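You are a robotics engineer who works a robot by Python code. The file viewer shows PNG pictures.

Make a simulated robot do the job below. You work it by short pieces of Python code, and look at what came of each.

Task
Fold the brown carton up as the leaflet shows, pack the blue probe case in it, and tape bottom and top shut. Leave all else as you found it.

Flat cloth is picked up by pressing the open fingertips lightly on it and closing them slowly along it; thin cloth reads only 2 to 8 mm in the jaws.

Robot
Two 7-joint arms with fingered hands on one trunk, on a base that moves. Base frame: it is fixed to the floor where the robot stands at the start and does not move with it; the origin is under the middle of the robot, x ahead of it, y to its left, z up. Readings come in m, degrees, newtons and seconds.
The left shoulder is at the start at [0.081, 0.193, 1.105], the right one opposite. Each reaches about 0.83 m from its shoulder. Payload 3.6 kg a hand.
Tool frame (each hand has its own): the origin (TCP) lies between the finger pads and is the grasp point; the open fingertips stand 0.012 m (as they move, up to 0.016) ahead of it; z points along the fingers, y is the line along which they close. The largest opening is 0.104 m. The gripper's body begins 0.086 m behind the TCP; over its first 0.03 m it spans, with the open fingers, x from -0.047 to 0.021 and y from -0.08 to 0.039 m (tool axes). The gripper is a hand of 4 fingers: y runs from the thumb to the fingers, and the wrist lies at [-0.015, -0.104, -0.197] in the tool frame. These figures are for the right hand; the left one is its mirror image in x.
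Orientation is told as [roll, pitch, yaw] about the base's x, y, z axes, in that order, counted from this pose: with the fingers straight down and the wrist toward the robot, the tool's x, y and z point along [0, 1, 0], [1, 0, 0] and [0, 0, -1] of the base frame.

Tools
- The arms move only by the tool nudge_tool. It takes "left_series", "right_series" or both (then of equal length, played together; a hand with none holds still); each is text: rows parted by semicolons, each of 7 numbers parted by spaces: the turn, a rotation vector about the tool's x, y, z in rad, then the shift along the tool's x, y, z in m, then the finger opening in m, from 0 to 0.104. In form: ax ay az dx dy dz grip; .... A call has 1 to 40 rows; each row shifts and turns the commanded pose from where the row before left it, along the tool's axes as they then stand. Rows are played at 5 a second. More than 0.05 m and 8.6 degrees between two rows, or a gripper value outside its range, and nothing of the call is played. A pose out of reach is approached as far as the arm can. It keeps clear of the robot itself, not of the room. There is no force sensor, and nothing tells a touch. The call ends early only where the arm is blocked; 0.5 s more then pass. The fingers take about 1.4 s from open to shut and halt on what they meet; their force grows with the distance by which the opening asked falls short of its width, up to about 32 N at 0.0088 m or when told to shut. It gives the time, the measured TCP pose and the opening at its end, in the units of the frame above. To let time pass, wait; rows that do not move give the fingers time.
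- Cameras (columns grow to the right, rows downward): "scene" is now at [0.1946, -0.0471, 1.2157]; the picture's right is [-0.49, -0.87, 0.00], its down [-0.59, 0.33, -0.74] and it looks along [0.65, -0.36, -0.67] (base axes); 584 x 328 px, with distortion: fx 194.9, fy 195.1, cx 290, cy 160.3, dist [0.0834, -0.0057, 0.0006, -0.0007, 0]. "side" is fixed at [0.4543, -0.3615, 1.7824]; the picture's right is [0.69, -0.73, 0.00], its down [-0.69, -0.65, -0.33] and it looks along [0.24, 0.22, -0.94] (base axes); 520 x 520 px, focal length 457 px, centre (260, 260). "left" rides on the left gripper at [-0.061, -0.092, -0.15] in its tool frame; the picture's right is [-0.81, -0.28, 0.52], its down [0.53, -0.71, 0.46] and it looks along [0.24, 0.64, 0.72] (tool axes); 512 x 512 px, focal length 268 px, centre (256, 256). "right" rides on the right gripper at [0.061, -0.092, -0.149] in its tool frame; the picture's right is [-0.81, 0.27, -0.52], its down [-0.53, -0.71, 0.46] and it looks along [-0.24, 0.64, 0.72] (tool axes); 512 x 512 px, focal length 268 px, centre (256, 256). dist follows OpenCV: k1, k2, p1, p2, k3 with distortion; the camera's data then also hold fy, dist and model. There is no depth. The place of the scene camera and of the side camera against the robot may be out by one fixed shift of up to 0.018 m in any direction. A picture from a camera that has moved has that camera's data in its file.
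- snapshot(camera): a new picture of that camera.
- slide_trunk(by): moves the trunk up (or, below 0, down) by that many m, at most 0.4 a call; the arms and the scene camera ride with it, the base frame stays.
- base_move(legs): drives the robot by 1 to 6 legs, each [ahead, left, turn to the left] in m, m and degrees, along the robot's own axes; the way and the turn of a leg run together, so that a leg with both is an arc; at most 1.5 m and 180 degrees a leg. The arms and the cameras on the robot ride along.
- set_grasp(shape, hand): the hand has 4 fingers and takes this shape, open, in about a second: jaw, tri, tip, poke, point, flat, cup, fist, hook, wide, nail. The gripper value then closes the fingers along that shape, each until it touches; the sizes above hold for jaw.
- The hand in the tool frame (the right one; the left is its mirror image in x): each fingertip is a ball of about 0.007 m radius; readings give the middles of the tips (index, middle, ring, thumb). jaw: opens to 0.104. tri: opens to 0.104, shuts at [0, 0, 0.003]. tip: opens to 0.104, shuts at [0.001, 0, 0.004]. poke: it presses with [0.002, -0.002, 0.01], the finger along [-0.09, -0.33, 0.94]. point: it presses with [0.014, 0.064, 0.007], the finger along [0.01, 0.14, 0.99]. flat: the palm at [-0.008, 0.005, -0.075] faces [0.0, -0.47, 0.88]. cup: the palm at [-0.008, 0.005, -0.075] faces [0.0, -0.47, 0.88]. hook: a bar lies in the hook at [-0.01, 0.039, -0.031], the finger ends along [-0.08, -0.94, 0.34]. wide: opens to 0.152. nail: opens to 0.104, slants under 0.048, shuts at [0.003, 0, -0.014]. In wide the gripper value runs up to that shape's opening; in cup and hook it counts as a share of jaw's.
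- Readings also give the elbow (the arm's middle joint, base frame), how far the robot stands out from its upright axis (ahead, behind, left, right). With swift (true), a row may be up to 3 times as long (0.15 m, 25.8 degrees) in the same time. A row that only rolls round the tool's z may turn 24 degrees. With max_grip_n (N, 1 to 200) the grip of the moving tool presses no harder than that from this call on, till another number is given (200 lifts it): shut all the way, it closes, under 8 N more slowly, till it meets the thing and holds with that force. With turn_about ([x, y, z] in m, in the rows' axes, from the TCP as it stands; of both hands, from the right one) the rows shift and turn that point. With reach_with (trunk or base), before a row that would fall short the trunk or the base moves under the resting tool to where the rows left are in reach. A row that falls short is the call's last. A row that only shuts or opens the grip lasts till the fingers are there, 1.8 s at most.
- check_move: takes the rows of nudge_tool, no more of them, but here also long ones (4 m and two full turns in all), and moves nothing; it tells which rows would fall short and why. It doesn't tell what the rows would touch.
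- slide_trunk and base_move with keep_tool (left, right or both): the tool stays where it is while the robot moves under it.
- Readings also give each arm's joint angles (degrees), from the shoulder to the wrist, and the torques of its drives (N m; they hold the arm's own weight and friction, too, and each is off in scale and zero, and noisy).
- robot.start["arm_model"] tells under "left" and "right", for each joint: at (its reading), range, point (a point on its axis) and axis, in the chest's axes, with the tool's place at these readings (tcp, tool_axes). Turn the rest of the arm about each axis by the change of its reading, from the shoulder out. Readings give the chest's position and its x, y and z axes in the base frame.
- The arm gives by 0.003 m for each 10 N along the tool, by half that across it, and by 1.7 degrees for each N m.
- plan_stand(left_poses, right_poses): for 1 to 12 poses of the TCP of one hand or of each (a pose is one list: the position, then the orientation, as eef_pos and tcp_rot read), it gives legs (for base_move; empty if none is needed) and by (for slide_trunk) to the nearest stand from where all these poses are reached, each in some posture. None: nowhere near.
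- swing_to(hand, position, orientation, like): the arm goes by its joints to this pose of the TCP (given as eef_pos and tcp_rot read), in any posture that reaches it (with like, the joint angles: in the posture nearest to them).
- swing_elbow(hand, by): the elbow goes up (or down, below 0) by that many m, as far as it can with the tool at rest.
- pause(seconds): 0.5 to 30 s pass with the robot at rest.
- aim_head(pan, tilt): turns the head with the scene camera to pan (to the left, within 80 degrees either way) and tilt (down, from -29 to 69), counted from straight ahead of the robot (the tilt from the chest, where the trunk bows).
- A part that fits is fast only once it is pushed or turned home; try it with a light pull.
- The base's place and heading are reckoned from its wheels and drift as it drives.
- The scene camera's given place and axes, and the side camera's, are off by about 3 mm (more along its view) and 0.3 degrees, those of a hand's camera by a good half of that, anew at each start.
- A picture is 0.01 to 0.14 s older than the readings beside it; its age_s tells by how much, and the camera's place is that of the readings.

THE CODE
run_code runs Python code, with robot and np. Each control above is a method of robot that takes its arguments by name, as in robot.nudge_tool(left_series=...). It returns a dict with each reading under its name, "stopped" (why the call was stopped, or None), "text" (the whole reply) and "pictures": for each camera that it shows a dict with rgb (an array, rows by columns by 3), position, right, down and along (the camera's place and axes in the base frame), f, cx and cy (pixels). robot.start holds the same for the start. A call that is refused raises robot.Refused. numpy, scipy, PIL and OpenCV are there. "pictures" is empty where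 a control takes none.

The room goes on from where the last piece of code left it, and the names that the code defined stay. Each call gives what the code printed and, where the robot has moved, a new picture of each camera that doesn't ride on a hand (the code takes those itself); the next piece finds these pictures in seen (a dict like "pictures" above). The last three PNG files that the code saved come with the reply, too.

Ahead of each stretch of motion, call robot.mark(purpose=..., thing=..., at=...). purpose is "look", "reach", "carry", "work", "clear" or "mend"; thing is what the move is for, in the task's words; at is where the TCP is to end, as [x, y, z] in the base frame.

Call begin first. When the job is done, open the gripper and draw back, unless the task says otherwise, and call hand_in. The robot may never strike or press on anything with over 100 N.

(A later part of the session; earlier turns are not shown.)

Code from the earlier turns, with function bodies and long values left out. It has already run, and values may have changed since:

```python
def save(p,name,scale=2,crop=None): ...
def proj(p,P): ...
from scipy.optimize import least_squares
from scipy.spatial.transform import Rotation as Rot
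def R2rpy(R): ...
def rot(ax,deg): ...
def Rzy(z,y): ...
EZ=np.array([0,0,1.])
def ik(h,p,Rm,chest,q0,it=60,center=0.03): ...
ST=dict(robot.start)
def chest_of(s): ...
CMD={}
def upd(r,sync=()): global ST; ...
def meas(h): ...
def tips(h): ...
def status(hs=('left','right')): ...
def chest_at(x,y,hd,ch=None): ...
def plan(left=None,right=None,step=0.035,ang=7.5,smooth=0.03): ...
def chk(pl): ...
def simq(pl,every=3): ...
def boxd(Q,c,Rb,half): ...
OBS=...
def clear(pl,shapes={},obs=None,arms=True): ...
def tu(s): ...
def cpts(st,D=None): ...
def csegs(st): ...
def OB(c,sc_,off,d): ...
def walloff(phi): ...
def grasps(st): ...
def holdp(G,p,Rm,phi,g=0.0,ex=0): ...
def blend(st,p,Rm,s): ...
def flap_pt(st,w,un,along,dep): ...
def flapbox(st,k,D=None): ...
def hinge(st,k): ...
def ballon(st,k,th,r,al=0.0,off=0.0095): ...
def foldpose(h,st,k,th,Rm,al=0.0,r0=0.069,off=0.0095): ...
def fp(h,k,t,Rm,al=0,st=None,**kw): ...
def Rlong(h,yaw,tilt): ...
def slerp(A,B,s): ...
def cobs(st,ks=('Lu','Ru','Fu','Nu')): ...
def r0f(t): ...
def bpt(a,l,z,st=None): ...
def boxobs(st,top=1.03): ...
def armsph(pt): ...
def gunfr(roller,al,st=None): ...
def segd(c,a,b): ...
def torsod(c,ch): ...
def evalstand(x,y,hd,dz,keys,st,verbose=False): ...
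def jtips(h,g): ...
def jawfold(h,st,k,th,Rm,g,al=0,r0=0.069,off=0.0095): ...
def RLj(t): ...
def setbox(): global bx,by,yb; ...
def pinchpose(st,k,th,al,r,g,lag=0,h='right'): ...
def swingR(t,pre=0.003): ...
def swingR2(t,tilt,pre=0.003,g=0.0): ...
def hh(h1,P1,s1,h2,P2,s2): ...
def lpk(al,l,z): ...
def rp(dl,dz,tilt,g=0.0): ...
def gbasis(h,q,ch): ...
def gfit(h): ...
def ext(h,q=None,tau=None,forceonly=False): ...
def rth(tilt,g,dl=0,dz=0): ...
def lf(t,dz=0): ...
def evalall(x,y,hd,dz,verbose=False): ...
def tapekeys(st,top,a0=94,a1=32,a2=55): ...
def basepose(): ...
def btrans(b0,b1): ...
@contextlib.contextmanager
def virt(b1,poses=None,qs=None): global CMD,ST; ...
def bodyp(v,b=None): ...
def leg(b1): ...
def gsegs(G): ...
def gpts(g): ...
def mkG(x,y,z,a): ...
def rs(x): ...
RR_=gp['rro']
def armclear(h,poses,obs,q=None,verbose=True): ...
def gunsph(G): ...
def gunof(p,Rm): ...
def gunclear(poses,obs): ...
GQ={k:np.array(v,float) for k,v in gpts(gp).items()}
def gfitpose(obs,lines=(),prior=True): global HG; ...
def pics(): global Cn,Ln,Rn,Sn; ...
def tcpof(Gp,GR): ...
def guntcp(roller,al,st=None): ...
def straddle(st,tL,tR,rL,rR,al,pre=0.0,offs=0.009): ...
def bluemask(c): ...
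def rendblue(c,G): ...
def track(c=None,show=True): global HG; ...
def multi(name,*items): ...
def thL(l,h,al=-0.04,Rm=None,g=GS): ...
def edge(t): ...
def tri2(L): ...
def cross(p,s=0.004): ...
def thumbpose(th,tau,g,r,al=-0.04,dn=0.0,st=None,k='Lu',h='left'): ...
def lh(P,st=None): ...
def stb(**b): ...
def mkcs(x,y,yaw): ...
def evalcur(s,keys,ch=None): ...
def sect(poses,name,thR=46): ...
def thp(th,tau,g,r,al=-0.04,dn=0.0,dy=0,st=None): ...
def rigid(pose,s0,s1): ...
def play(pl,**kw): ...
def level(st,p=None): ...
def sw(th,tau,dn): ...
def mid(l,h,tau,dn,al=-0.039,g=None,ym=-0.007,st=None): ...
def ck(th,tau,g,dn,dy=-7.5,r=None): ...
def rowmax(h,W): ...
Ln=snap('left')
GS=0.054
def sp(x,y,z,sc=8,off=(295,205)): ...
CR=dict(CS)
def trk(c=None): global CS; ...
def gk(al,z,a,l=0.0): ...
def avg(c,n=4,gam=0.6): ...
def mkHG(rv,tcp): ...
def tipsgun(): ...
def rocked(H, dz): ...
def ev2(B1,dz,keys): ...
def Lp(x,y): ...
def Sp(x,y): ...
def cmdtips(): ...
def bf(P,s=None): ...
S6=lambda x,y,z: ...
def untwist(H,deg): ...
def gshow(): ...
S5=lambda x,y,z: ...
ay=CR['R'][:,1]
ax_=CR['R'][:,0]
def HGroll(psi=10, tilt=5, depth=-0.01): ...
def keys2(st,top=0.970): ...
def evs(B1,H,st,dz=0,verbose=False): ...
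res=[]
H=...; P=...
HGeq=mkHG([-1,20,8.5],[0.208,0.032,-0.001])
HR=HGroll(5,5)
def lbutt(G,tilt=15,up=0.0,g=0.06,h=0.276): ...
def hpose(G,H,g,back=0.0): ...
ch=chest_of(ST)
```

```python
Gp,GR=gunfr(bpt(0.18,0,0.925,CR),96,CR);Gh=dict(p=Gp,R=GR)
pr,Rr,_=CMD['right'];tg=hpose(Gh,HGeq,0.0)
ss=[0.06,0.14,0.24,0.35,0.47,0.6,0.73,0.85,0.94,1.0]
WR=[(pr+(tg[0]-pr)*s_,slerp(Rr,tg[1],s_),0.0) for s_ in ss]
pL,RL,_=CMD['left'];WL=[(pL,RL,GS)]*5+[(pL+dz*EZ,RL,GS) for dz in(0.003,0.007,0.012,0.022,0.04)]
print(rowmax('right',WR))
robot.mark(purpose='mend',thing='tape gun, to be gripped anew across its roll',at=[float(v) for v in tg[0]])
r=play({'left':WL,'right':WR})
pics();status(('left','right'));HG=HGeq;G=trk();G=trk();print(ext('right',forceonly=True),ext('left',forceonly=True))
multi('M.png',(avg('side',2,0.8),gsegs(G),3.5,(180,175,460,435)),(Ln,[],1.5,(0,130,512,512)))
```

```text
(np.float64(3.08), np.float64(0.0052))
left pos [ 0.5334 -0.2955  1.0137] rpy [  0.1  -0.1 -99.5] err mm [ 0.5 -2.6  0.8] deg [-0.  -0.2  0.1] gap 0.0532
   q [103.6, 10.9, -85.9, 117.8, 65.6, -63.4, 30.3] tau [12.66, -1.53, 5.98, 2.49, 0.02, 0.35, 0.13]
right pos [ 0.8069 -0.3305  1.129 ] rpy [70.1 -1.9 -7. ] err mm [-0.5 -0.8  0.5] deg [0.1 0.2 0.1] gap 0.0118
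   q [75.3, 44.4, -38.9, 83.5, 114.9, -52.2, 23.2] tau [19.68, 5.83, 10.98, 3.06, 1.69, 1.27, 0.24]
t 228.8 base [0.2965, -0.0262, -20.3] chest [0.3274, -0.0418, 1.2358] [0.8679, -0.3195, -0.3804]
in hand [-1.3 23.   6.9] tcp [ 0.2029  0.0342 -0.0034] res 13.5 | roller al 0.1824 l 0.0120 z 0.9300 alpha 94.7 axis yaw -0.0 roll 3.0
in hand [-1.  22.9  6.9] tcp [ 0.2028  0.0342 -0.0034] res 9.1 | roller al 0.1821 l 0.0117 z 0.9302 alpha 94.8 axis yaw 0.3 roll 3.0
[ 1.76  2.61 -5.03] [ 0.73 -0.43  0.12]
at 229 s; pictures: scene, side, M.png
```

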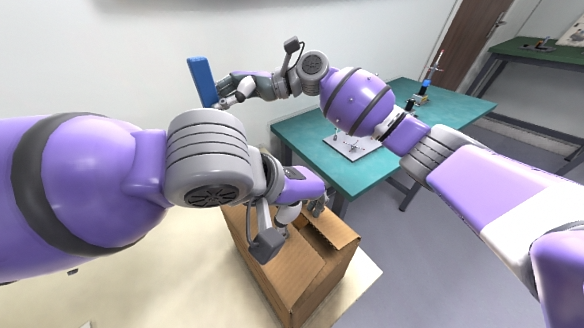

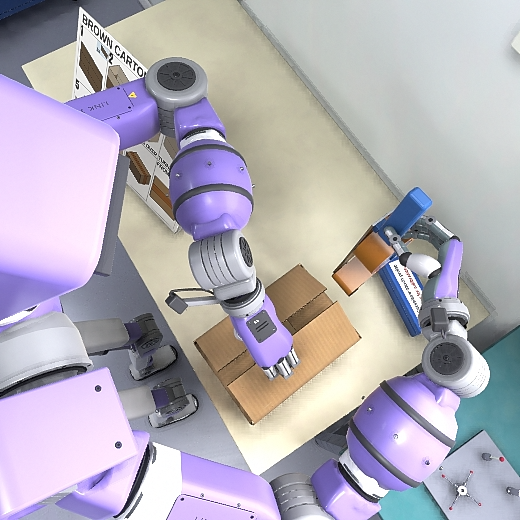

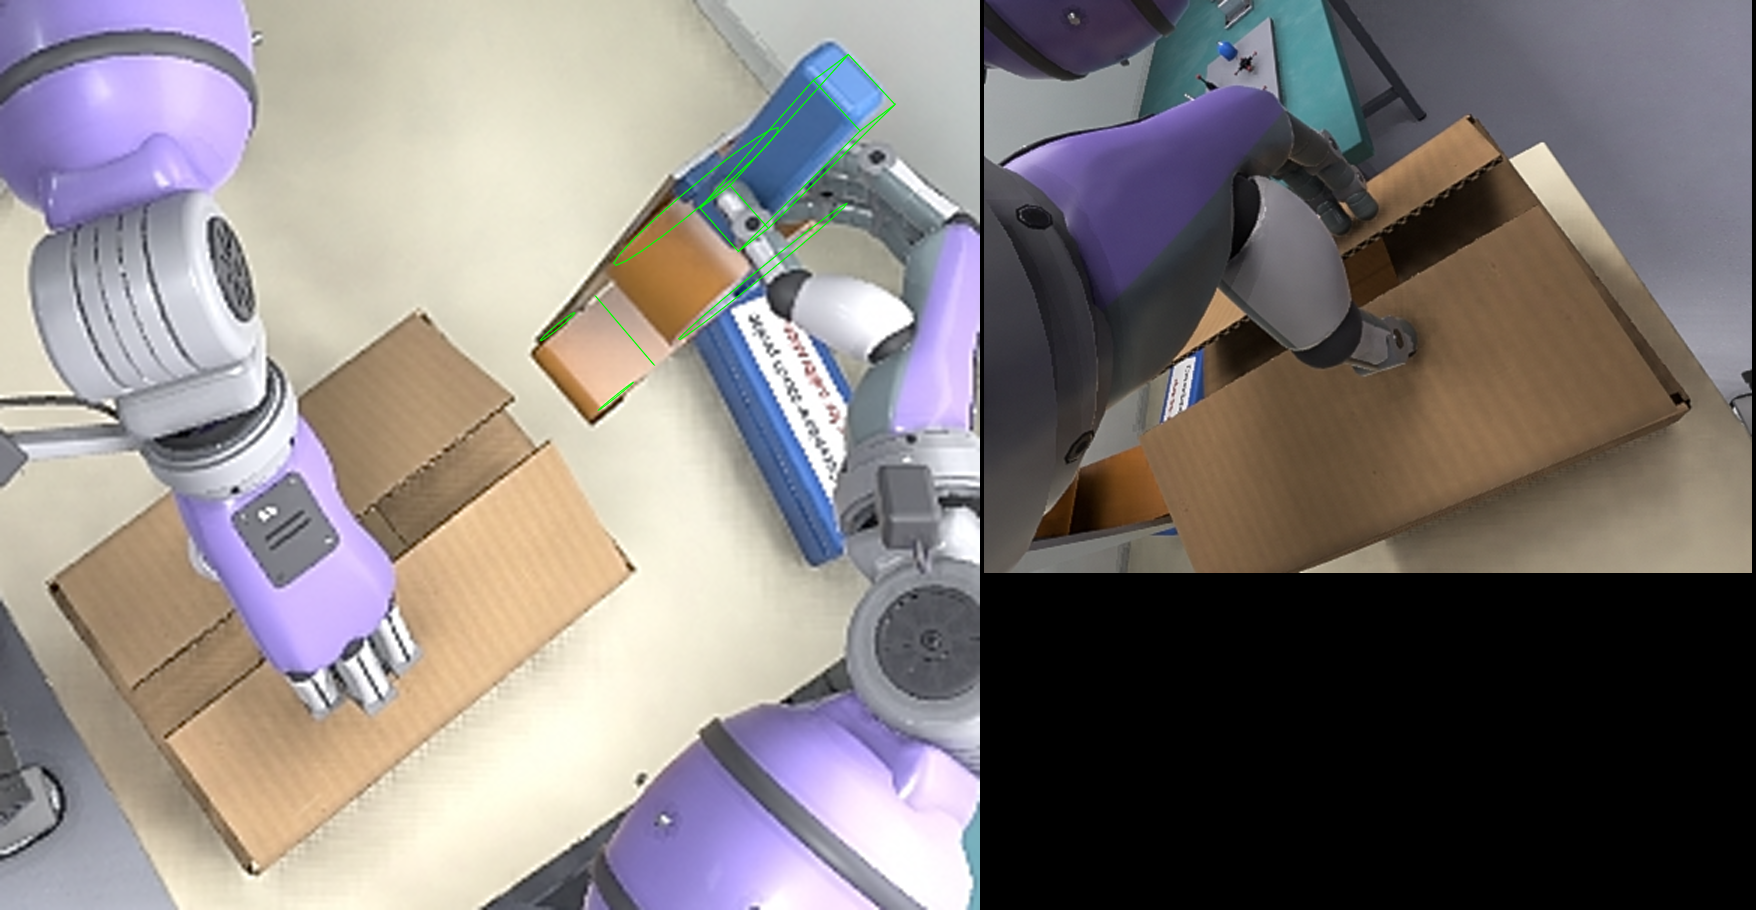

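```python
Gn=gunof(*meas('right'))
pA,RA,gA=lbutt(Gn,14,0.045,0.07)
pL,RL,_=CMD['left']
W=[(pL+0.07*EZ+0.02*ay,rot(EZ,12)@RL,GS),(bpt(0.12,0.07,1.245,CR),slerp(RL,RA,0.75),0.07),(pA+0.012*EZ+0.012*ay-0.02*ax_,RA,0.07),(pA,RA,0.07)]
pl=plan(left=W,step=0.04,ang=8,smooth=0.03);print(len(pl['left']),pA,R2rpy(RA))
def gobs(G):
    return {'handle':(G['p']+G['R']@[0.228,0.0316,0],G['R'],np.array([0.065,0.01,0.0135])),'roll':(G['p']+G['R']@[0.105,0.058,0.002],G['R'],np.array([0.062,0.053,0.029])),'nose':(G['p']+G['R']@[0.02,0.01,0.002],G['R'],np.array([0.033,0.022,0.029]))}
clear(pl,obs=dict(OBS,**gobs(Gn),box=boxobs(CR,1.012)));simq(pl,4);ok=chk(pl)
```

```text
13 [ 0.8137 -0.3358  1.2503] [-10.995    4.7877  -8.9554]
  clear ('left', 'handle') 0.025 row 10 sphere 0
  clear ('left', 'box') 0.027 row 0 sphere 5
left 0 [ 0.535 -0.283  1.05 ] e 0.000 m 22 [107.  12. -82. 122.  67. -69.  39.] el [0.72 0.06 1.21] wr [ 0.56 -0.18  1.25]
left 4 [ 0.609 -0.259  1.152] e 0.000 m 25 [122.  19. -76. 119.  77. -78.  61.] el [0.72 0.1  1.29] wr [ 0.59 -0.15  1.35]
left 8 [ 0.702 -0.245  1.238] e 0.000 m 28 [134.  21. -76. 102.  84. -87.  74.] el [0.7  0.12 1.35] wr [ 0.64 -0.15  1.43]
left 12 [ 0.814 -0.336  1.25 ] e 0.000 m 20 [135.  -3. -83.  54.  79. -88.  72.] el [ 0.66 -0.01  1.35] wr [ 0.73 -0.27  1.45]
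check 13 rows: every row is in reach
left fingertips at the last pose, as now bent (base frame): [[0.846, -0.348, 1.245], [0.849, -0.332, 1.242], [0.852, -0.315, 1.242], [0.78, -0.332, 1.251]]
at 229 s; pictures: scene, side
```

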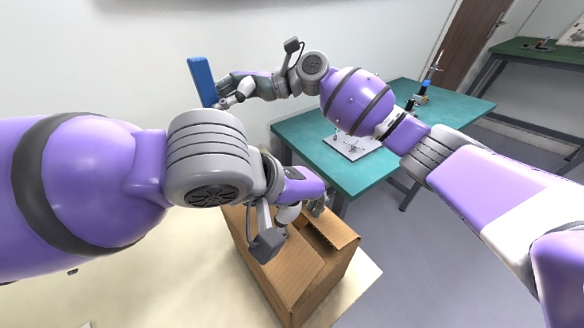

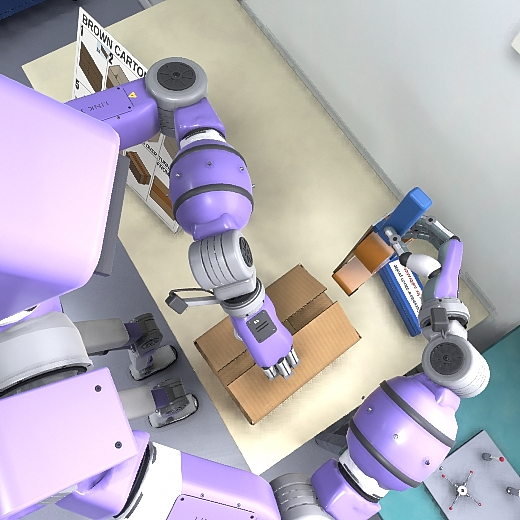

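```python
robot.mark(purpose='reach',thing='handle of the tape gun, to hold it while the right hand regrips',at=[float(v) for v in lbutt(Gn,14,0,0.07)[0]])
r=play(pl)
pics();status(('left','right'));G=trk();G=trk()
multi('M.png',(Ln,gsegs(G),1.8,(0,100,512,512)),(Rn,gsegs(G),1.4,None))
```

```text
left pos [ 0.8143 -0.3341  1.2499] rpy [-10.7   4.8  -8.9] err mm [ 0.6  1.7 -0.4] deg [ 0.3 -0.   0. ] gap 0.0682
   q [131.3, -3.1, -76.4, 54.3, 71.4, -91.0, 71.2] tau [16.45, 2.1, 3.44, 1.45, -0.38, 0.42, 0.07]
right pos [ 0.8077 -0.3287  1.13  ] rpy [70.  -2.4 -7. ] err mm [0.3 1.  1.5] deg [-0.1 -0.2  0.1] gap 0.0133
   q [74.5, 44.0, -38.8, 83.0, 115.1, -51.9, 22.0] tau [19.07, 5.05, 11.04, 3.14, 1.62, 1.29, 0.16]
t 232.0 base [0.2965, -0.0262, -20.3] chest [0.3271, -0.0425, 1.2393] [0.8706, -0.3205, -0.3734]
in hand [-1.4 20.  19.4] tcp [ 0.2084  0.0314 -0.0016] res 27.6 | roller al 0.1447 l 0.0036 z 0.9390 alpha 106.4 axis yaw -2.1 roll -0.4
in hand [-1.2 19.9 19.6] tcp [ 0.2084  0.0312 -0.0018] res 22.1 | roller al 0.1445 l 0.0033 z 0.9391 alpha 106.6 axis yaw -2.0 roll -0.5
at 232 s; pictures: scene, side, M.png
```

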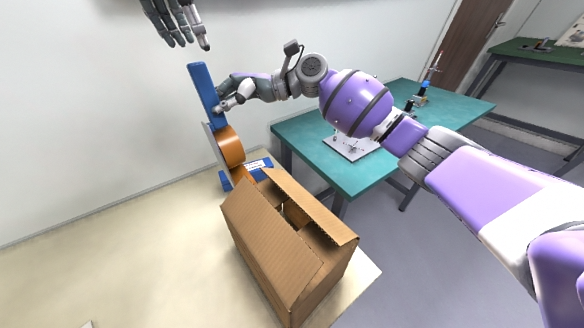

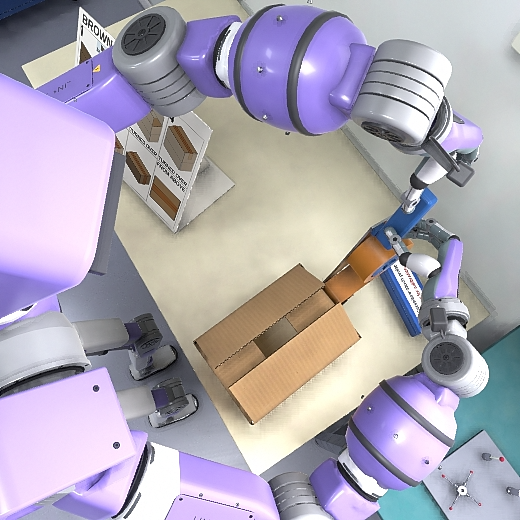

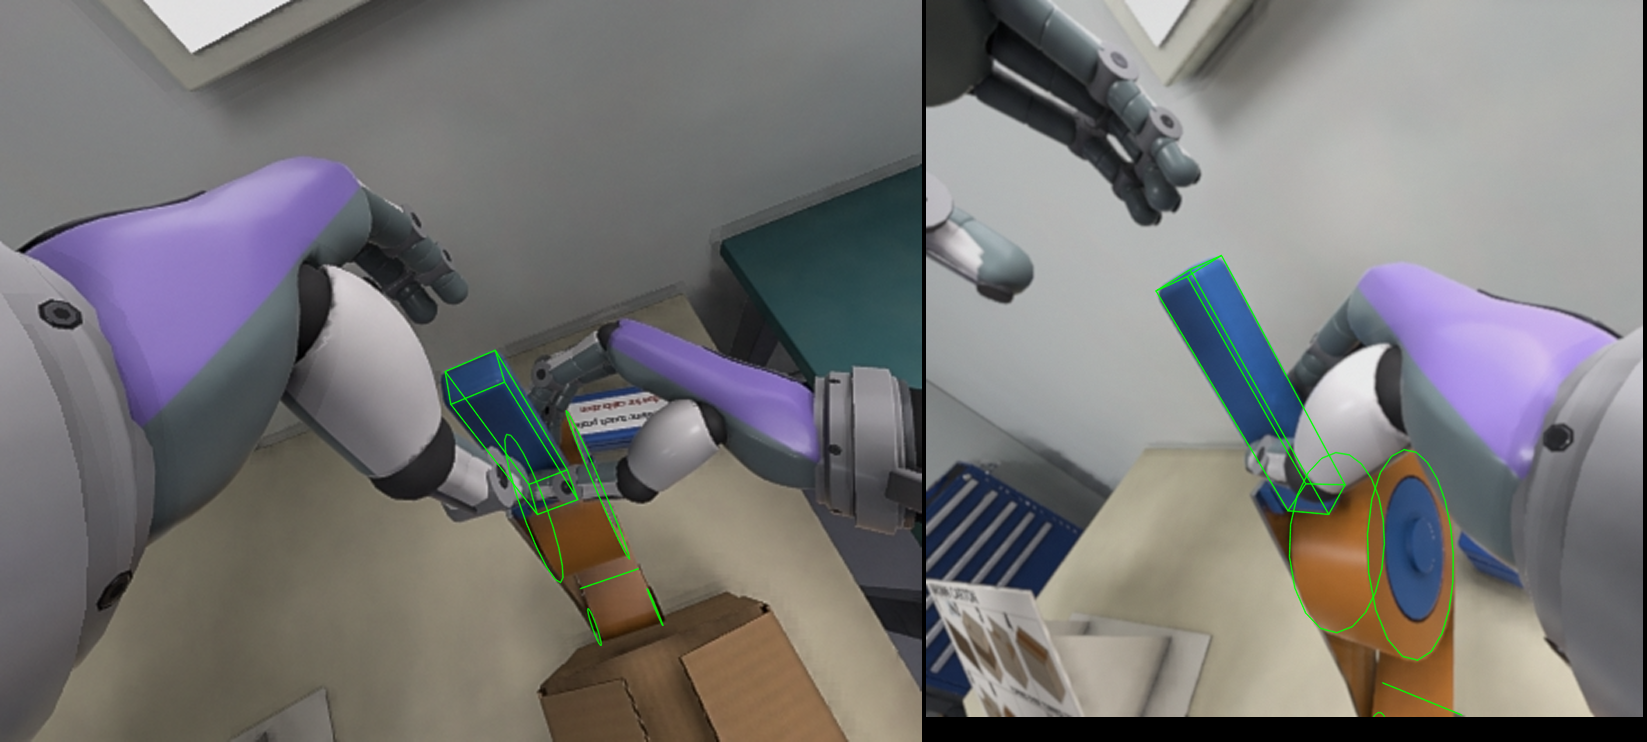

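```python
HG=mkHG([-1,20.5,8.5],[0.2075,0.032,-0.0018]);Gn=gunof(*meas('right'));gshow()
pB,RB_,_=lbutt(Gn,14,0,0.08,h=0.275);pB=pB+np.array([-0.0006,-0.0017,0.0004])
pl=plan(left=[(pB,RB_,0.08)],step=0.016,ang=5)
pl['left']=[(p,Rm,0.08) for p,Rm,g in pl['left']]+[(pB,RB_,0.0)]
clear(pl,obs=gobs(Gn))
r=play(pl,max_grip_n=200)
r=play({'left':[(pB,RB_,0.0)]*3})
pics();status(('left','right'));G=trk();G=trk();print(ST['left_fingertips'],((tips('left')-G['p'])@G['R']).round(4))
multi('M.png',(Ln,gsegs(G),1.8,(100,150,512,512)),(Rn,[],1.8,(0,100,400,462)))
```

```text
[0.181  0.0035 0.9268] alpha 95.8 yaw 0.0 roll 0.5
  clear ('left', 'handle') -0.010 row 4 sphere 5
  clear ('l', 'r') 0.038 row 3 sphere (0, 2)
left pos [ 0.815  -0.3318  1.2017] rpy [-13.7   5.7  -9.1] err mm [ 1.3 -0.3  0.7] deg [-0.2 -0.   0.3] gap 0.0152
   q [127.7, 2.7, -79.2, 65.5, 71.6, -86.8, 78.6] tau [17.95, 0.8, 4.95, 0.58, -0.31, 0.43, 0.04]
right pos [ 0.807  -0.3306  1.1293] rpy [70.2 -2.3 -7.1] err mm [-0.4 -0.9  0.8] deg [ 0.1 -0.2 -0. ] gap 0.0123
   q [75.6, 44.5, -38.7, 83.8, 114.8, -51.9, 23.2] tau [18.45, 5.58, 10.56, 3.59, 1.53, 1.13, 0.19]
t 237.3 base [0.2965, -0.0262, -20.3] chest [0.3297, -0.0434, 1.2345] [0.8662, -0.3188, -0.3849]
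in hand [ 1.3 20.3 12.3] tcp [ 0.2079  0.0289 -0.0031] res 191.7 | roller al 0.1688 l 0.0012 z 0.9296 alpha 100.0 axis yaw 1.6 roll 0.5
in hand [ 1.4 20.3 12.3] tcp [ 0.2079  0.0288 -0.0032] res 189.6 | roller al 0.1688 l 0.0012 z 0.9295 alpha 100.0 axis yaw 1.6 roll 0.5
[[-0.0085, 0.0172, 0.0045], [0.0113, 0.018, 0.0044], [0.0277, 0.0124, 0.0011], [-0.0022, -0.0117, 0.0024]] [[ 0.2796  0.0414 -0.0124]
 [ 0.275   0.0429  0.0068]
 [ 0.2738  0.0378  0.0237]
 [ 0.278   0.0127 -0.0051]]
at 237 s; pictures: scene, side, M.png
```

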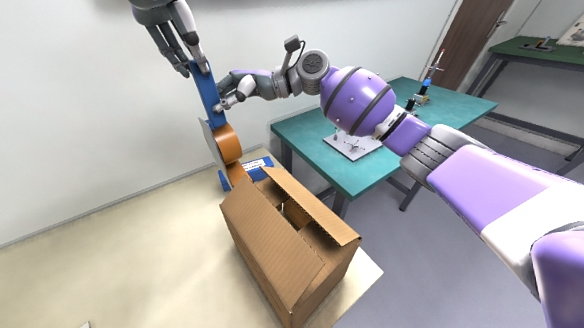

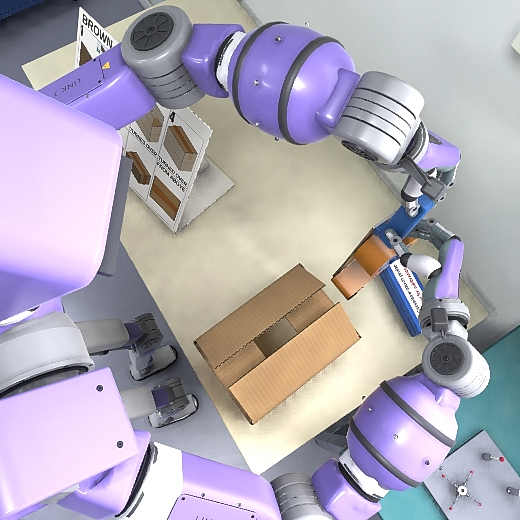

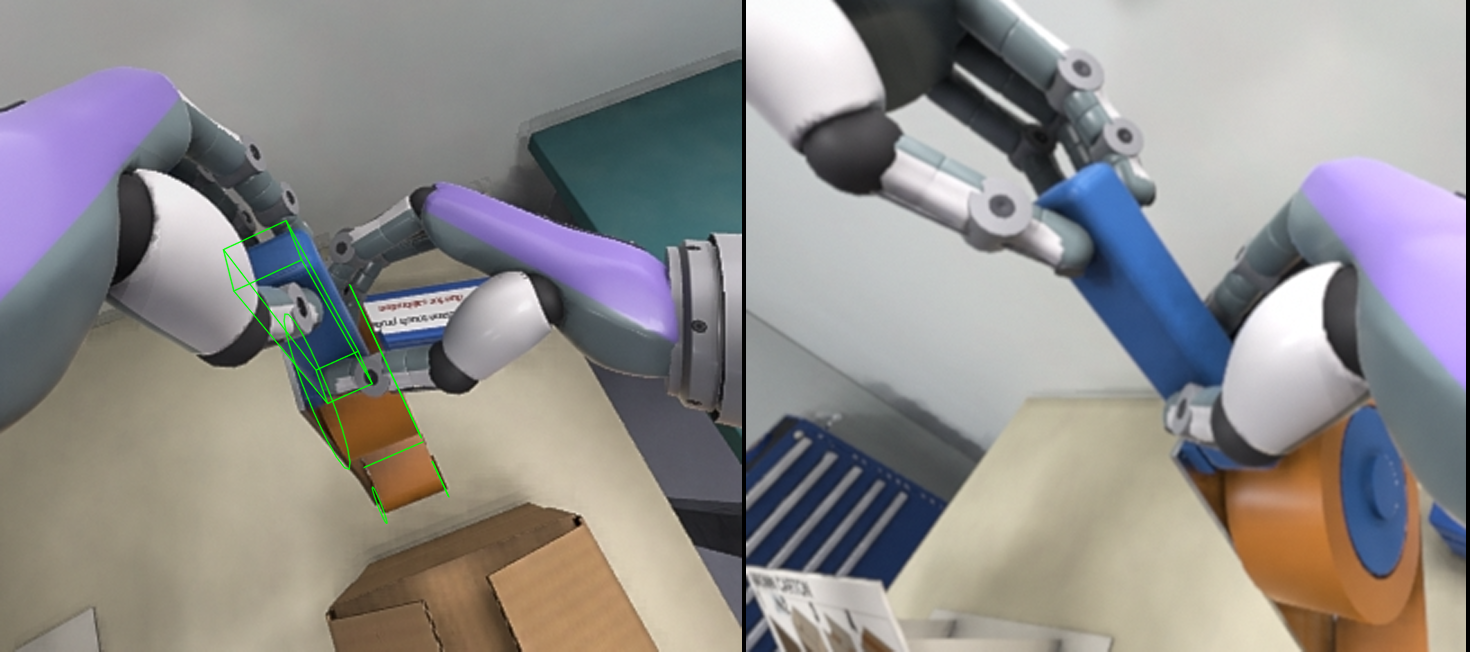

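```python
pr,Rr,_=CMD['right']
robot.mark(purpose='mend',thing='tape gun, gripped anew across its roll',at=[float(v) for v in hpose(Gn,HR,0)[0]])
W=[(pr,Rr,0.05)]+[(pr-d*Rr[:,2]-dz*EZ,Rr,0.06) for d,dz in((0.02,0.002),(0.045,0.01),(0.06,0.025))]
r=play({'right':W})
r=robot.set_grasp(shape='wide',hand='right');upd(r);CMD['right'][2]=0.152
pics();status(('left','right'));print(ST['right_fingertips'],ST['left_fingertips'],ext('left',forceonly=True))
multi('M.png',(Ln,gsegs(Gn),1.8,(100,150,512,512)),(Rn,gsegs(Gn),1.4,None))
```

```text
left pos [ 0.8142 -0.3327  1.1983] rpy [-13.8   5.6  -9.2] err mm [ 0.5 -1.2 -2.7] deg [-0.3 -0.1  0.2] gap 0.0159
   q [126.8, 2.8, -79.6, 65.7, 71.4, -86.2, 78.7] tau [19.4, 1.65, 6.25, 0.49, -0.54, 0.61, 0.14]
right pos [ 0.7987 -0.3856  1.1265] rpy [70.2 -2.3 -7.1] err mm [-1.  -0.   2.5] deg [ 0.1 -0.2 -0. ] gap 0.149
   q [75.4, 45.3, -35.3, 74.0, 120.0, -59.8, 14.2] tau [16.94, 7.0, 8.09, 2.85, 0.9, 0.61, 0.0]
t 240.7 base [0.2965, -0.0262, -20.3] chest [0.3278, -0.0431, 1.238] [0.869, -0.3199, -0.3774]
[[0.0054, 0.0821, -0.014], [-0.0115, 0.0813, -0.0113], [-0.0278, 0.0802, -0.0145], [-0.0006, -0.0823, -0.0126]] [[0.0001, 0.0181, 0.0044], [0.0111, 0.0164, 0.0029], [0.0279, 0.0121, -0.0007], [-0.0041, -0.0122, 0.0021]] [-0.15 -0.15 -4.03]
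at 241 s; pictures: scene, side, M.png
```

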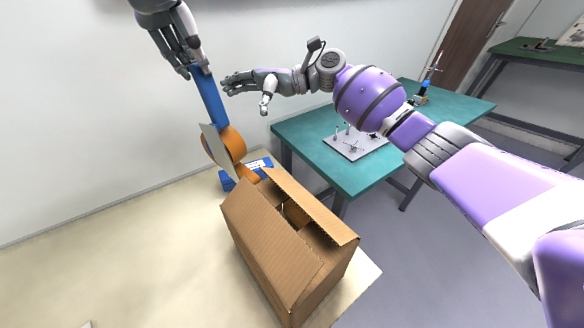

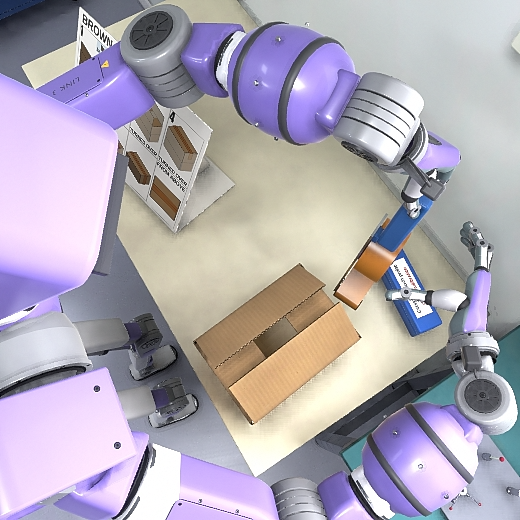

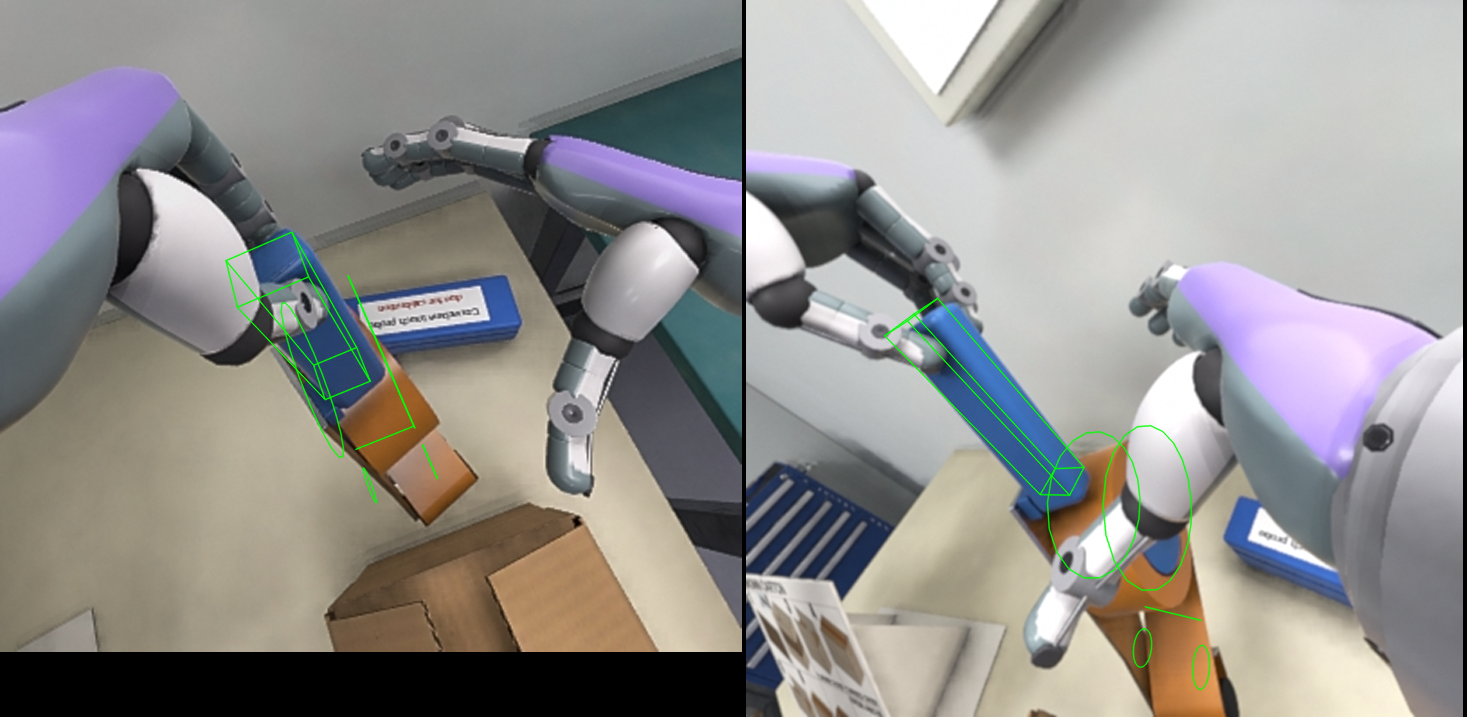

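```python
L1_=Ln
r=robot.pause(seconds=0.7);upd(r);pics();print(ST['left_fingertips'])
multi('M.png',(L1_,[],3,(220,260,400,460)),(Ln,[],3,(220,260,400,460)),(Sn,[],5,(325,190,445,315)))
save(Rn,'R.png',2.5,(90,190,400,512))
```

```text
[[-0.0017, 0.0183, 0.0043], [0.0097, 0.018, 0.0025], [0.0279, 0.0121, -0.0007], [0.0015, -0.0118, 0.0016]]
at 241 s; pictures: scene, side, M.png, R.png
```

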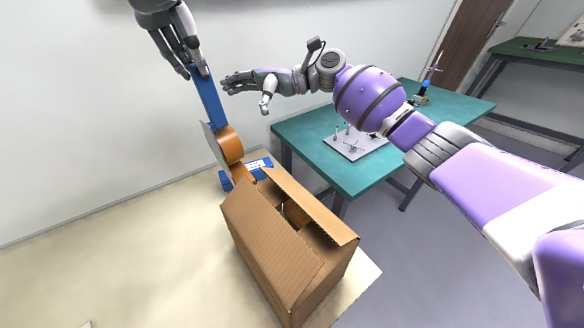

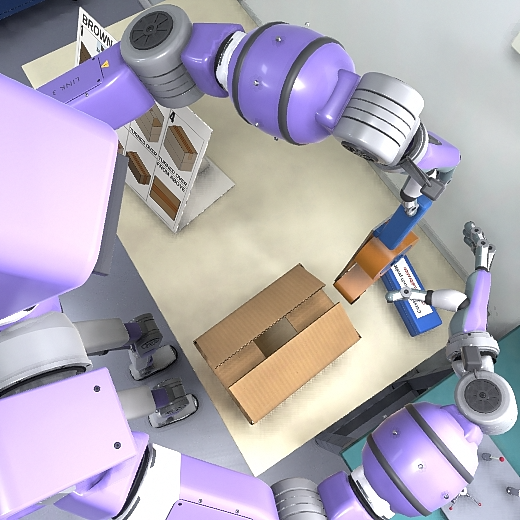

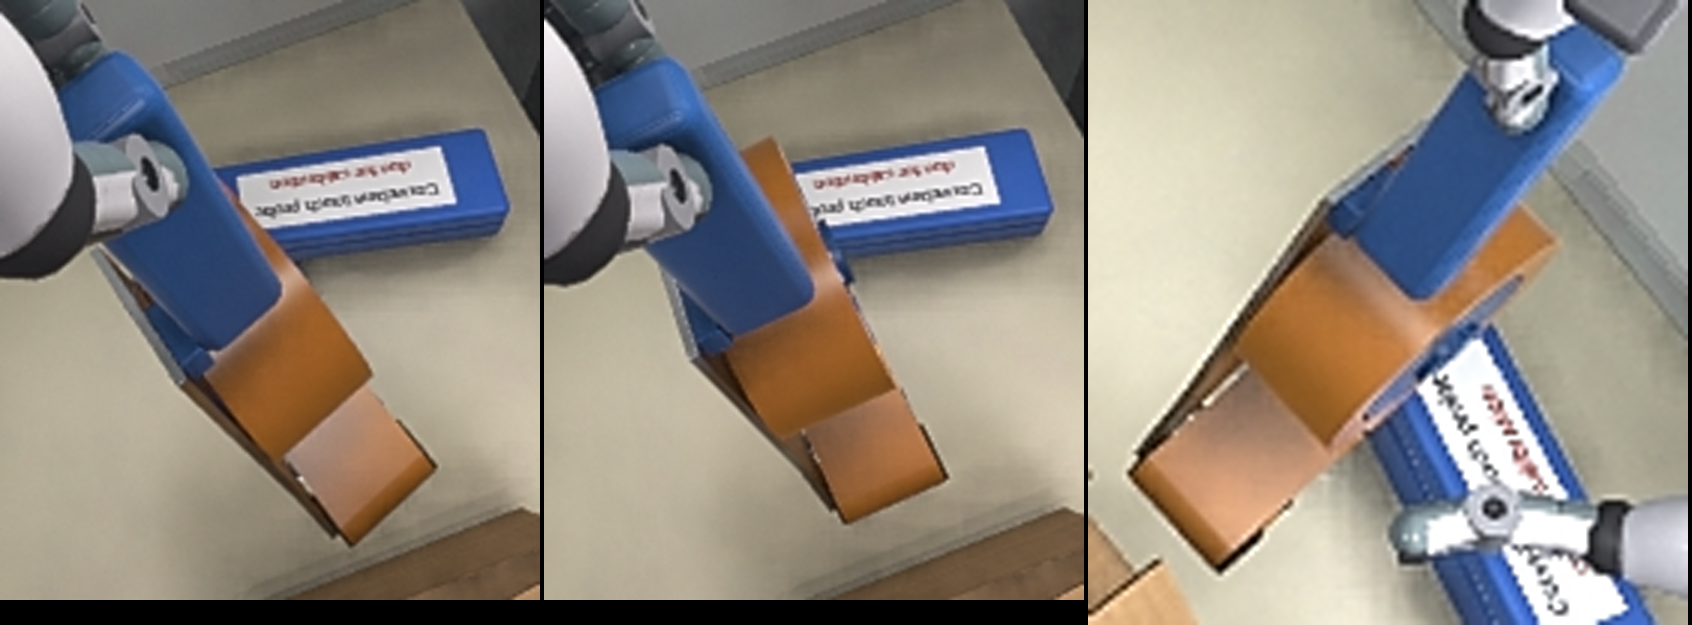

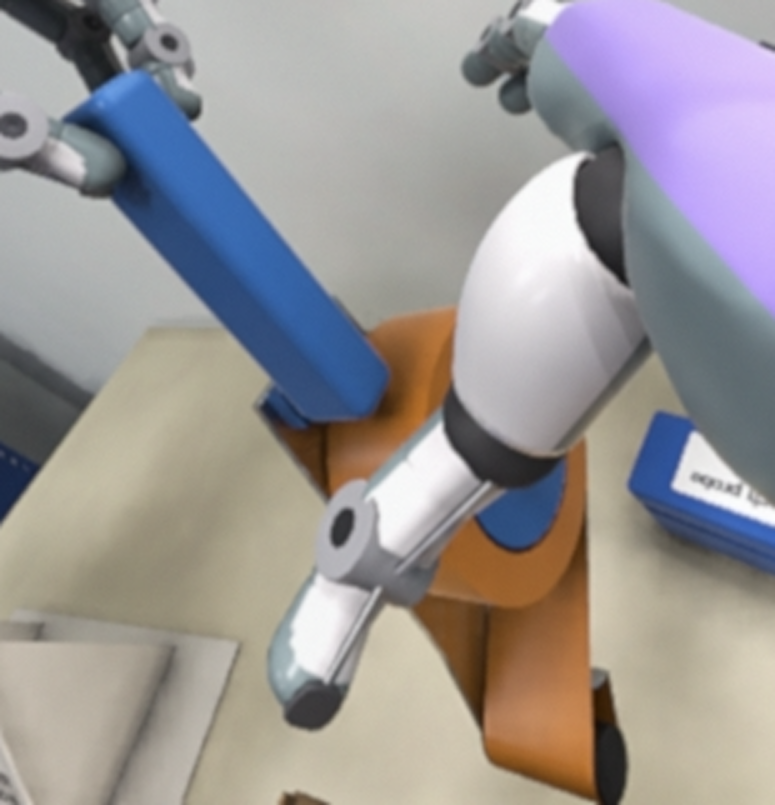

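```python
GQ.update(rf_t=np.array([-0.004,-0.0115,-0.0255]),rf_b=np.array([-0.004,-0.0115,0.0255]),hs_bn=np.array([0.1641,0.0217,0.0133]))
def gfitw(G0,obs,piv=np.array([0.277,0.0316,0]),tp=0.004):
    def mk_(x):
        Q=Rot.from_rotvec(x[3:]).as_matrix();c=G0['p']+G0['R']@piv;return dict(p=c+Q@(G0['p']-c)+x[:3],R=Q@G0['R'])
    def rs(x):
        G=mk_(x);r=[]
        for c,k,u,v in obs:
            P_=G['p']+G['R']@GQ[k];dd=(P_-c['position'])@c['along']/c['f'];r+=list((proj(c,P_)[0]-[u,v])*dd/np.hypot(0.0012 if c['f']<300 and c['f']>250 else 0.004,0.6*dd))
        return np.array(r+list(x[:3]/tp)+list(x[3:]/0.4))
    so=least_squares(rs,np.zeros(6),loss='soft_l1',x_scale=[0.003]*3+[0.05]*3);G=mk_(so.x);Rl=CR['R'].T@G['R']
    print('shift',so.x[:3].round(4),'roller',bf(G['p']),'roll',bf(G['p']+G['R']@[0.105,0.058,0]),'alpha %.1f yaw %.1f roll %.1f'%(np.degrees(np.arctan2(Rl[2,0],-Rl[0,0])),np.degrees(np.arctan2(-Rl[0,2],Rl[1,2])),np.degrees(np.arcsin(Rl[2,2]))),'rms %.2f'%np.sqrt(np.mean(so.fun**2)));return G
G0_=dict(p=Gn['p']+[0,0,-0.002],R=Gn['R'])
o2=OB(Ln,3,(220,260),{'rf_t':(404,478),'rf_b':(303,524),'hs_tn':(272,300),'hs_bn':(188,338)})+OB(Sn,5,(325,190),{'rf_b':(41,471),'rf_t':(133,573)})+OB(Rn,2.5,(90,190),{'ro_t':(609,764),'bl_t':(605,675),'hs_tn':(373,420),'hs_bn':(305,418),'hs_tf':(391,372),'he_tf':(150,68)})
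G2=gfitw(G0_,o2)
o1=OB(L1_,3,(220,260),{'rf_t':(437,467),'rf_b':(352,546),'hs_tn':(283,296),'hs_bn':(220,350)})
G1_=gfitw(G2,o1,tp=0.0015)
Gm=dict(p=(G1_['p']+G2['p'])/2,R=slerp(G1_['R'],G2['R'],0.5))
multi('M.png',(L1_,gsegs(G1_),2.5,(220,260,400,460)),(Ln,gsegs(G2),2.5,(220,260,400,460)),(Rn,gsegs(G2),1.6,(90,190,400,512)))
HR=HGroll(5,5,-0.007)
pG,RG,_=hpose(Gm,HR,0.152);pPre=hpose(Gm,HR,0.152,0.04)[0];print(pG,R2rpy(RG),pPre,CMD['right'][0])
pl=plan(right=[(pPre+0.03*EZ,RG,0.152),(pPre,RG,0.152),(pG,RG,0.152)],step=0.025,smooth=0.012)
for Gx in(G1_,G2):clear(pl,obs=dict(gobs(Gx),box=boxobs(CR,0.97),Ru=flapbox(dict(CR,b=dict(CR['b'],Ru=-58)),'Ru')))
armclear('right',pl['right'],{'box':boxobs(CR,0.97),'Ru':flapbox(dict(CR,b=dict(CR['b'],Ru=-58)),'Ru')})
```

```text
shift [ 0.0062  0.0004 -0.005 ] roller [ 0.1693 -0.0075  0.9244] roll [ 0.2439 -0.0028  1.0183] alpha 99.5 yaw 1.3 roll -1.8 rms 1.04
shift [-0.0002 -0.0006 -0.0001] roller [ 0.1635 -0.022   0.927 ] roll [0.2379 0.0006 1.0183] alpha 101.1 yaw 17.3 roll 0.3 rms 0.26
[ 0.8162 -0.3377  1.0226] [84.1675 15.6022 -0.4154] [ 0.817  -0.3775  1.0265] [ 0.7997 -0.3856  1.124 ]
  clear ('right', 'handle') 0.047 row 5 sphere 17
  clear ('right', 'roll') 0.006 row 5 sphere 17
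  clear ('right', 'nose') 0.052 row 5 sphere 17
  clear ('right', 'box') 0.056 row 5 sphere 32
  clear ('right', 'Ru') 0.050 row 5 sphere 15
  clear ('right', 'handle') 0.049 row 5 sphere 17
  clear ('right', 'roll') 0.002 row 5 sphere 7
  clear ('right', 'nose') 0.057 row 5 sphere 16
  clear ('right', 'box') 0.056 row 5 sphere 32
  clear ('right', 'Ru') 0.050 row 5 sphere 15
{}
at 241 s; pictures: M.png
```

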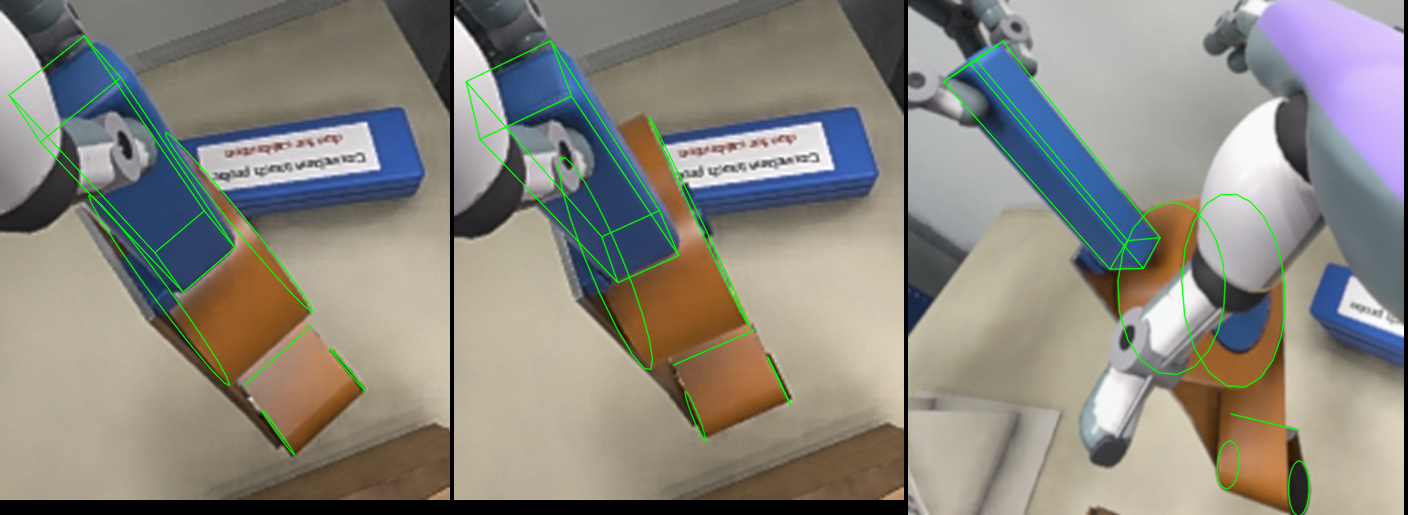

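```python
HR=HGroll(5,5,-0.0085);pG,RG,_=hpose(Gm,HR,0.152);pG=pG+np.array([0.0005,0,-0.002]);pPre=pG-0.04*RG[:,2]
pl=plan(right=[(pPre+0.03*EZ,RG,0.152),(pPre,RG,0.152),(pG,RG,0.152)],step=0.025,smooth=0.012)
pl['right']+=[(pG,RG,0.152),(pG,RG,0.0)]
r=play(pl,max_grip_n=200)
r=play({'right':[(pG,RG,0.0)]*3})
pics();status(('left','right'));print(ST['right_fingertips'],ext('left',forceonly=True))
HG=HR;G=gunof(*meas('right'))
multi('M.png',(Ln,gsegs(G),2.2,(180,200,480,480)),(Rn,gsegs(G),1.3,None),(Cn,[],4,(170,60,330,210)))
```

```text
left pos [ 0.8143 -0.3326  1.1986] rpy [-13.5   5.6  -9.3] err mm [ 0.6 -1.1 -2.4] deg [ 0.  -0.2  0.1] gap 0.0153
   q [126.7, 2.8, -79.6, 65.6, 71.4, -86.2, 78.5] tau [18.77, 0.95, 6.51, 1.29, -0.25, 0.68, 0.14]
right pos [ 0.8148 -0.3405  1.0216] rpy [84.4 15.  -0.4] err mm [-1.9 -1.3  1. ] deg [ 0.2 -0.6 -0. ] gap 0.1015
   q [73.1, 32.6, -40.4, 53.9, 125.4, -67.9, 13.7] tau [18.79, 4.41, 6.38, 3.26, 1.22, 0.33, 0.19]
t 246.6 base [0.2965, -0.0262, -20.3] chest [0.3276, -0.0431, 1.2382] [0.8693, -0.32, -0.3768]
[[0.0059, 0.0584, 0.0012], [-0.0107, 0.0589, 0.004], [-0.0274, 0.054, 0.0005], [-0.0007, -0.0587, 0.0013]] [ 1.22  0.42 -3.62]
at 247 s; pictures: scene, side, M.png
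```

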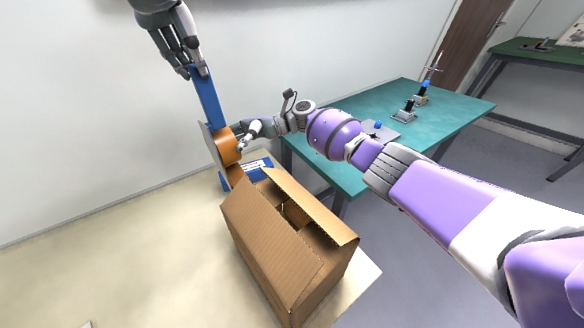

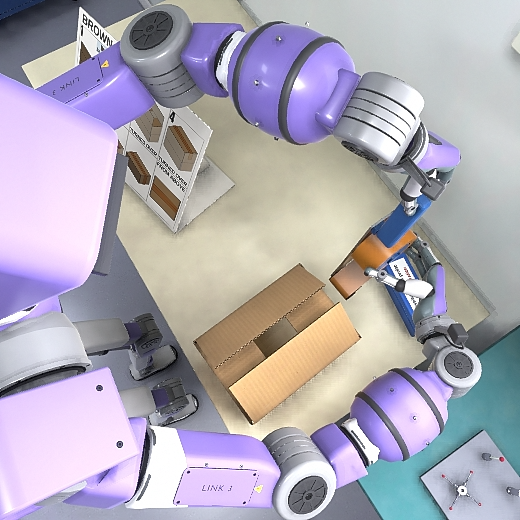

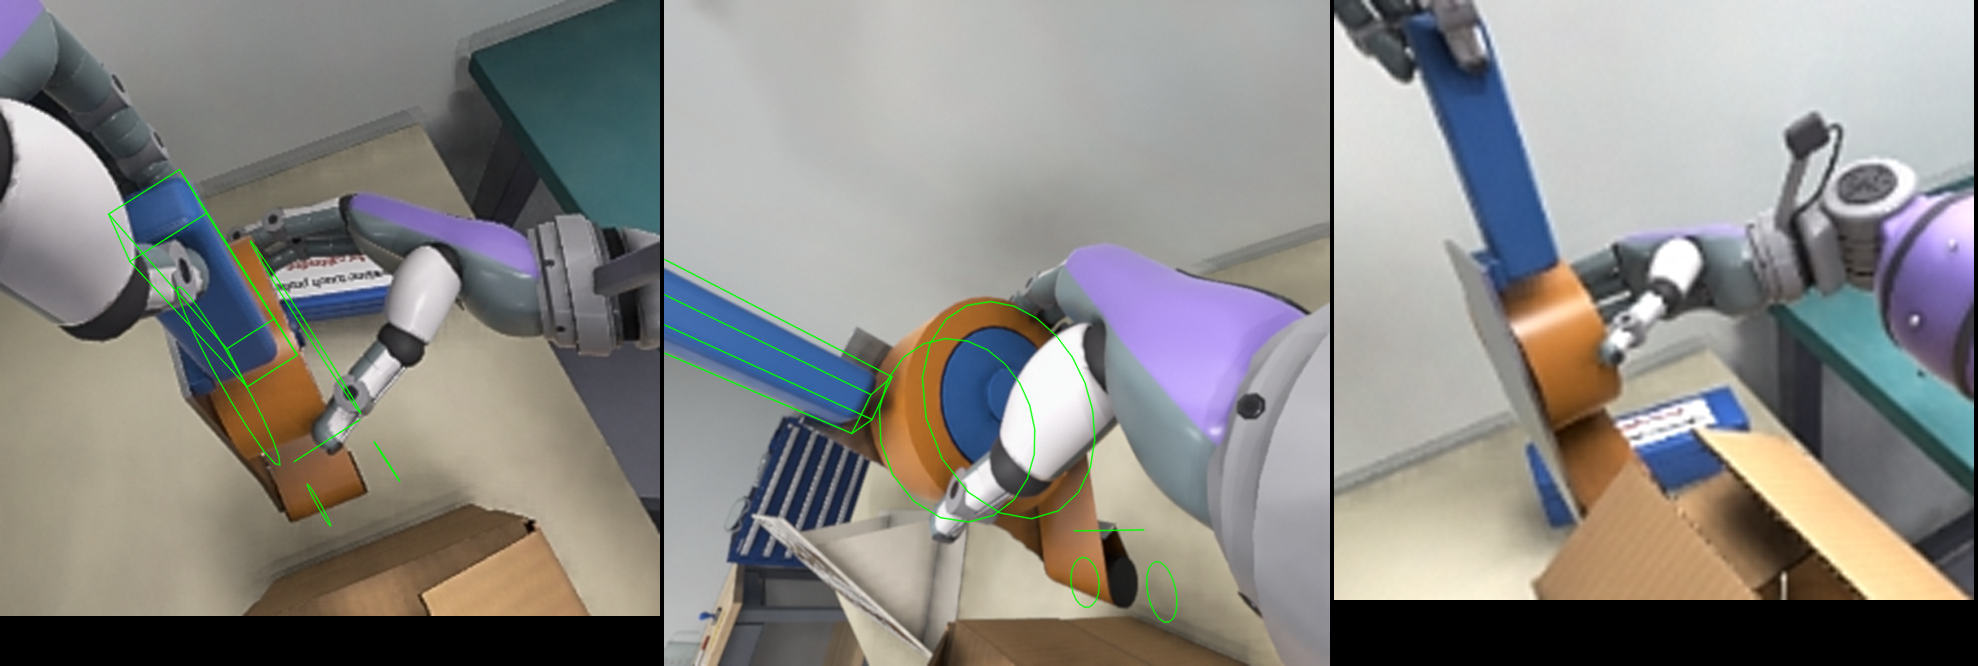

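```python
import inspect
pics()
G=gunof(*meas('right'))
print(bf(G['p']),G['R'])
status()
print(ext('left',forceonly=True),ext('right',forceonly=True))
multi('a.png',(Rn,gsegs(G),2,None))
multi('b.png',(Ln,gsegs(G),2,None))
uv=proj(Sn,G['p']+G['R']@GQ['hub'])[0];uc=proj(Cn,G['p']+G['R']@GQ['hub'])[0];print(uv,uc)
multi('c.png',(Sn,gsegs(G),5,(int(uv[0])-70,int(uv[1])-70,int(uv[0])+70,int(uv[1])+70)),(Cn,gsegs(G),5,(int(uc[0])-70,int(uc[1])-70,int(uc[0])+70,int(uc[1])+70)))
```

```text
[ 0.1662 -0.0157  0.9239] [[ 0.1737  0.9848  0.0043]
 [ 0.0092 -0.006   0.9999]
 [ 0.9848 -0.1737 -0.0101]]
left pos [ 0.8143 -0.3326  1.1986] rpy [-13.5   5.6  -9.3] err mm [ 0.6 -1.1 -2.4] deg [ 0.  -0.2  0.1] gap 0.0153
   q [126.7, 2.8, -79.6, 65.6, 71.4, -86.2, 78.5] tau [18.77, 0.95, 6.51, 1.29, -0.25, 0.68, 0.14]
right pos [ 0.8148 -0.3405  1.0216] rpy [84.4 15.  -0.4] err mm [-1.9 -1.3  1. ] deg [ 0.2 -0.6 -0. ] gap 0.1015
   q [73.1, 32.6, -40.4, 53.9, 125.4, -67.9, 13.7] tau [18.79, 4.41, 6.38, 3.26, 1.22, 0.33, 0.19]
t 246.6 base [0.2965, -0.0262, -20.3] chest [0.3276, -0.0431, 1.2382] [0.8693, -0.32, -0.3768]
[ 1.22  0.42 -3.62] [-0.67  0.93 -0.27]
[397.5585 261.0107] [235.4928 141.0009]
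at 247 s; pictures: a.png, b.png, c.png
```

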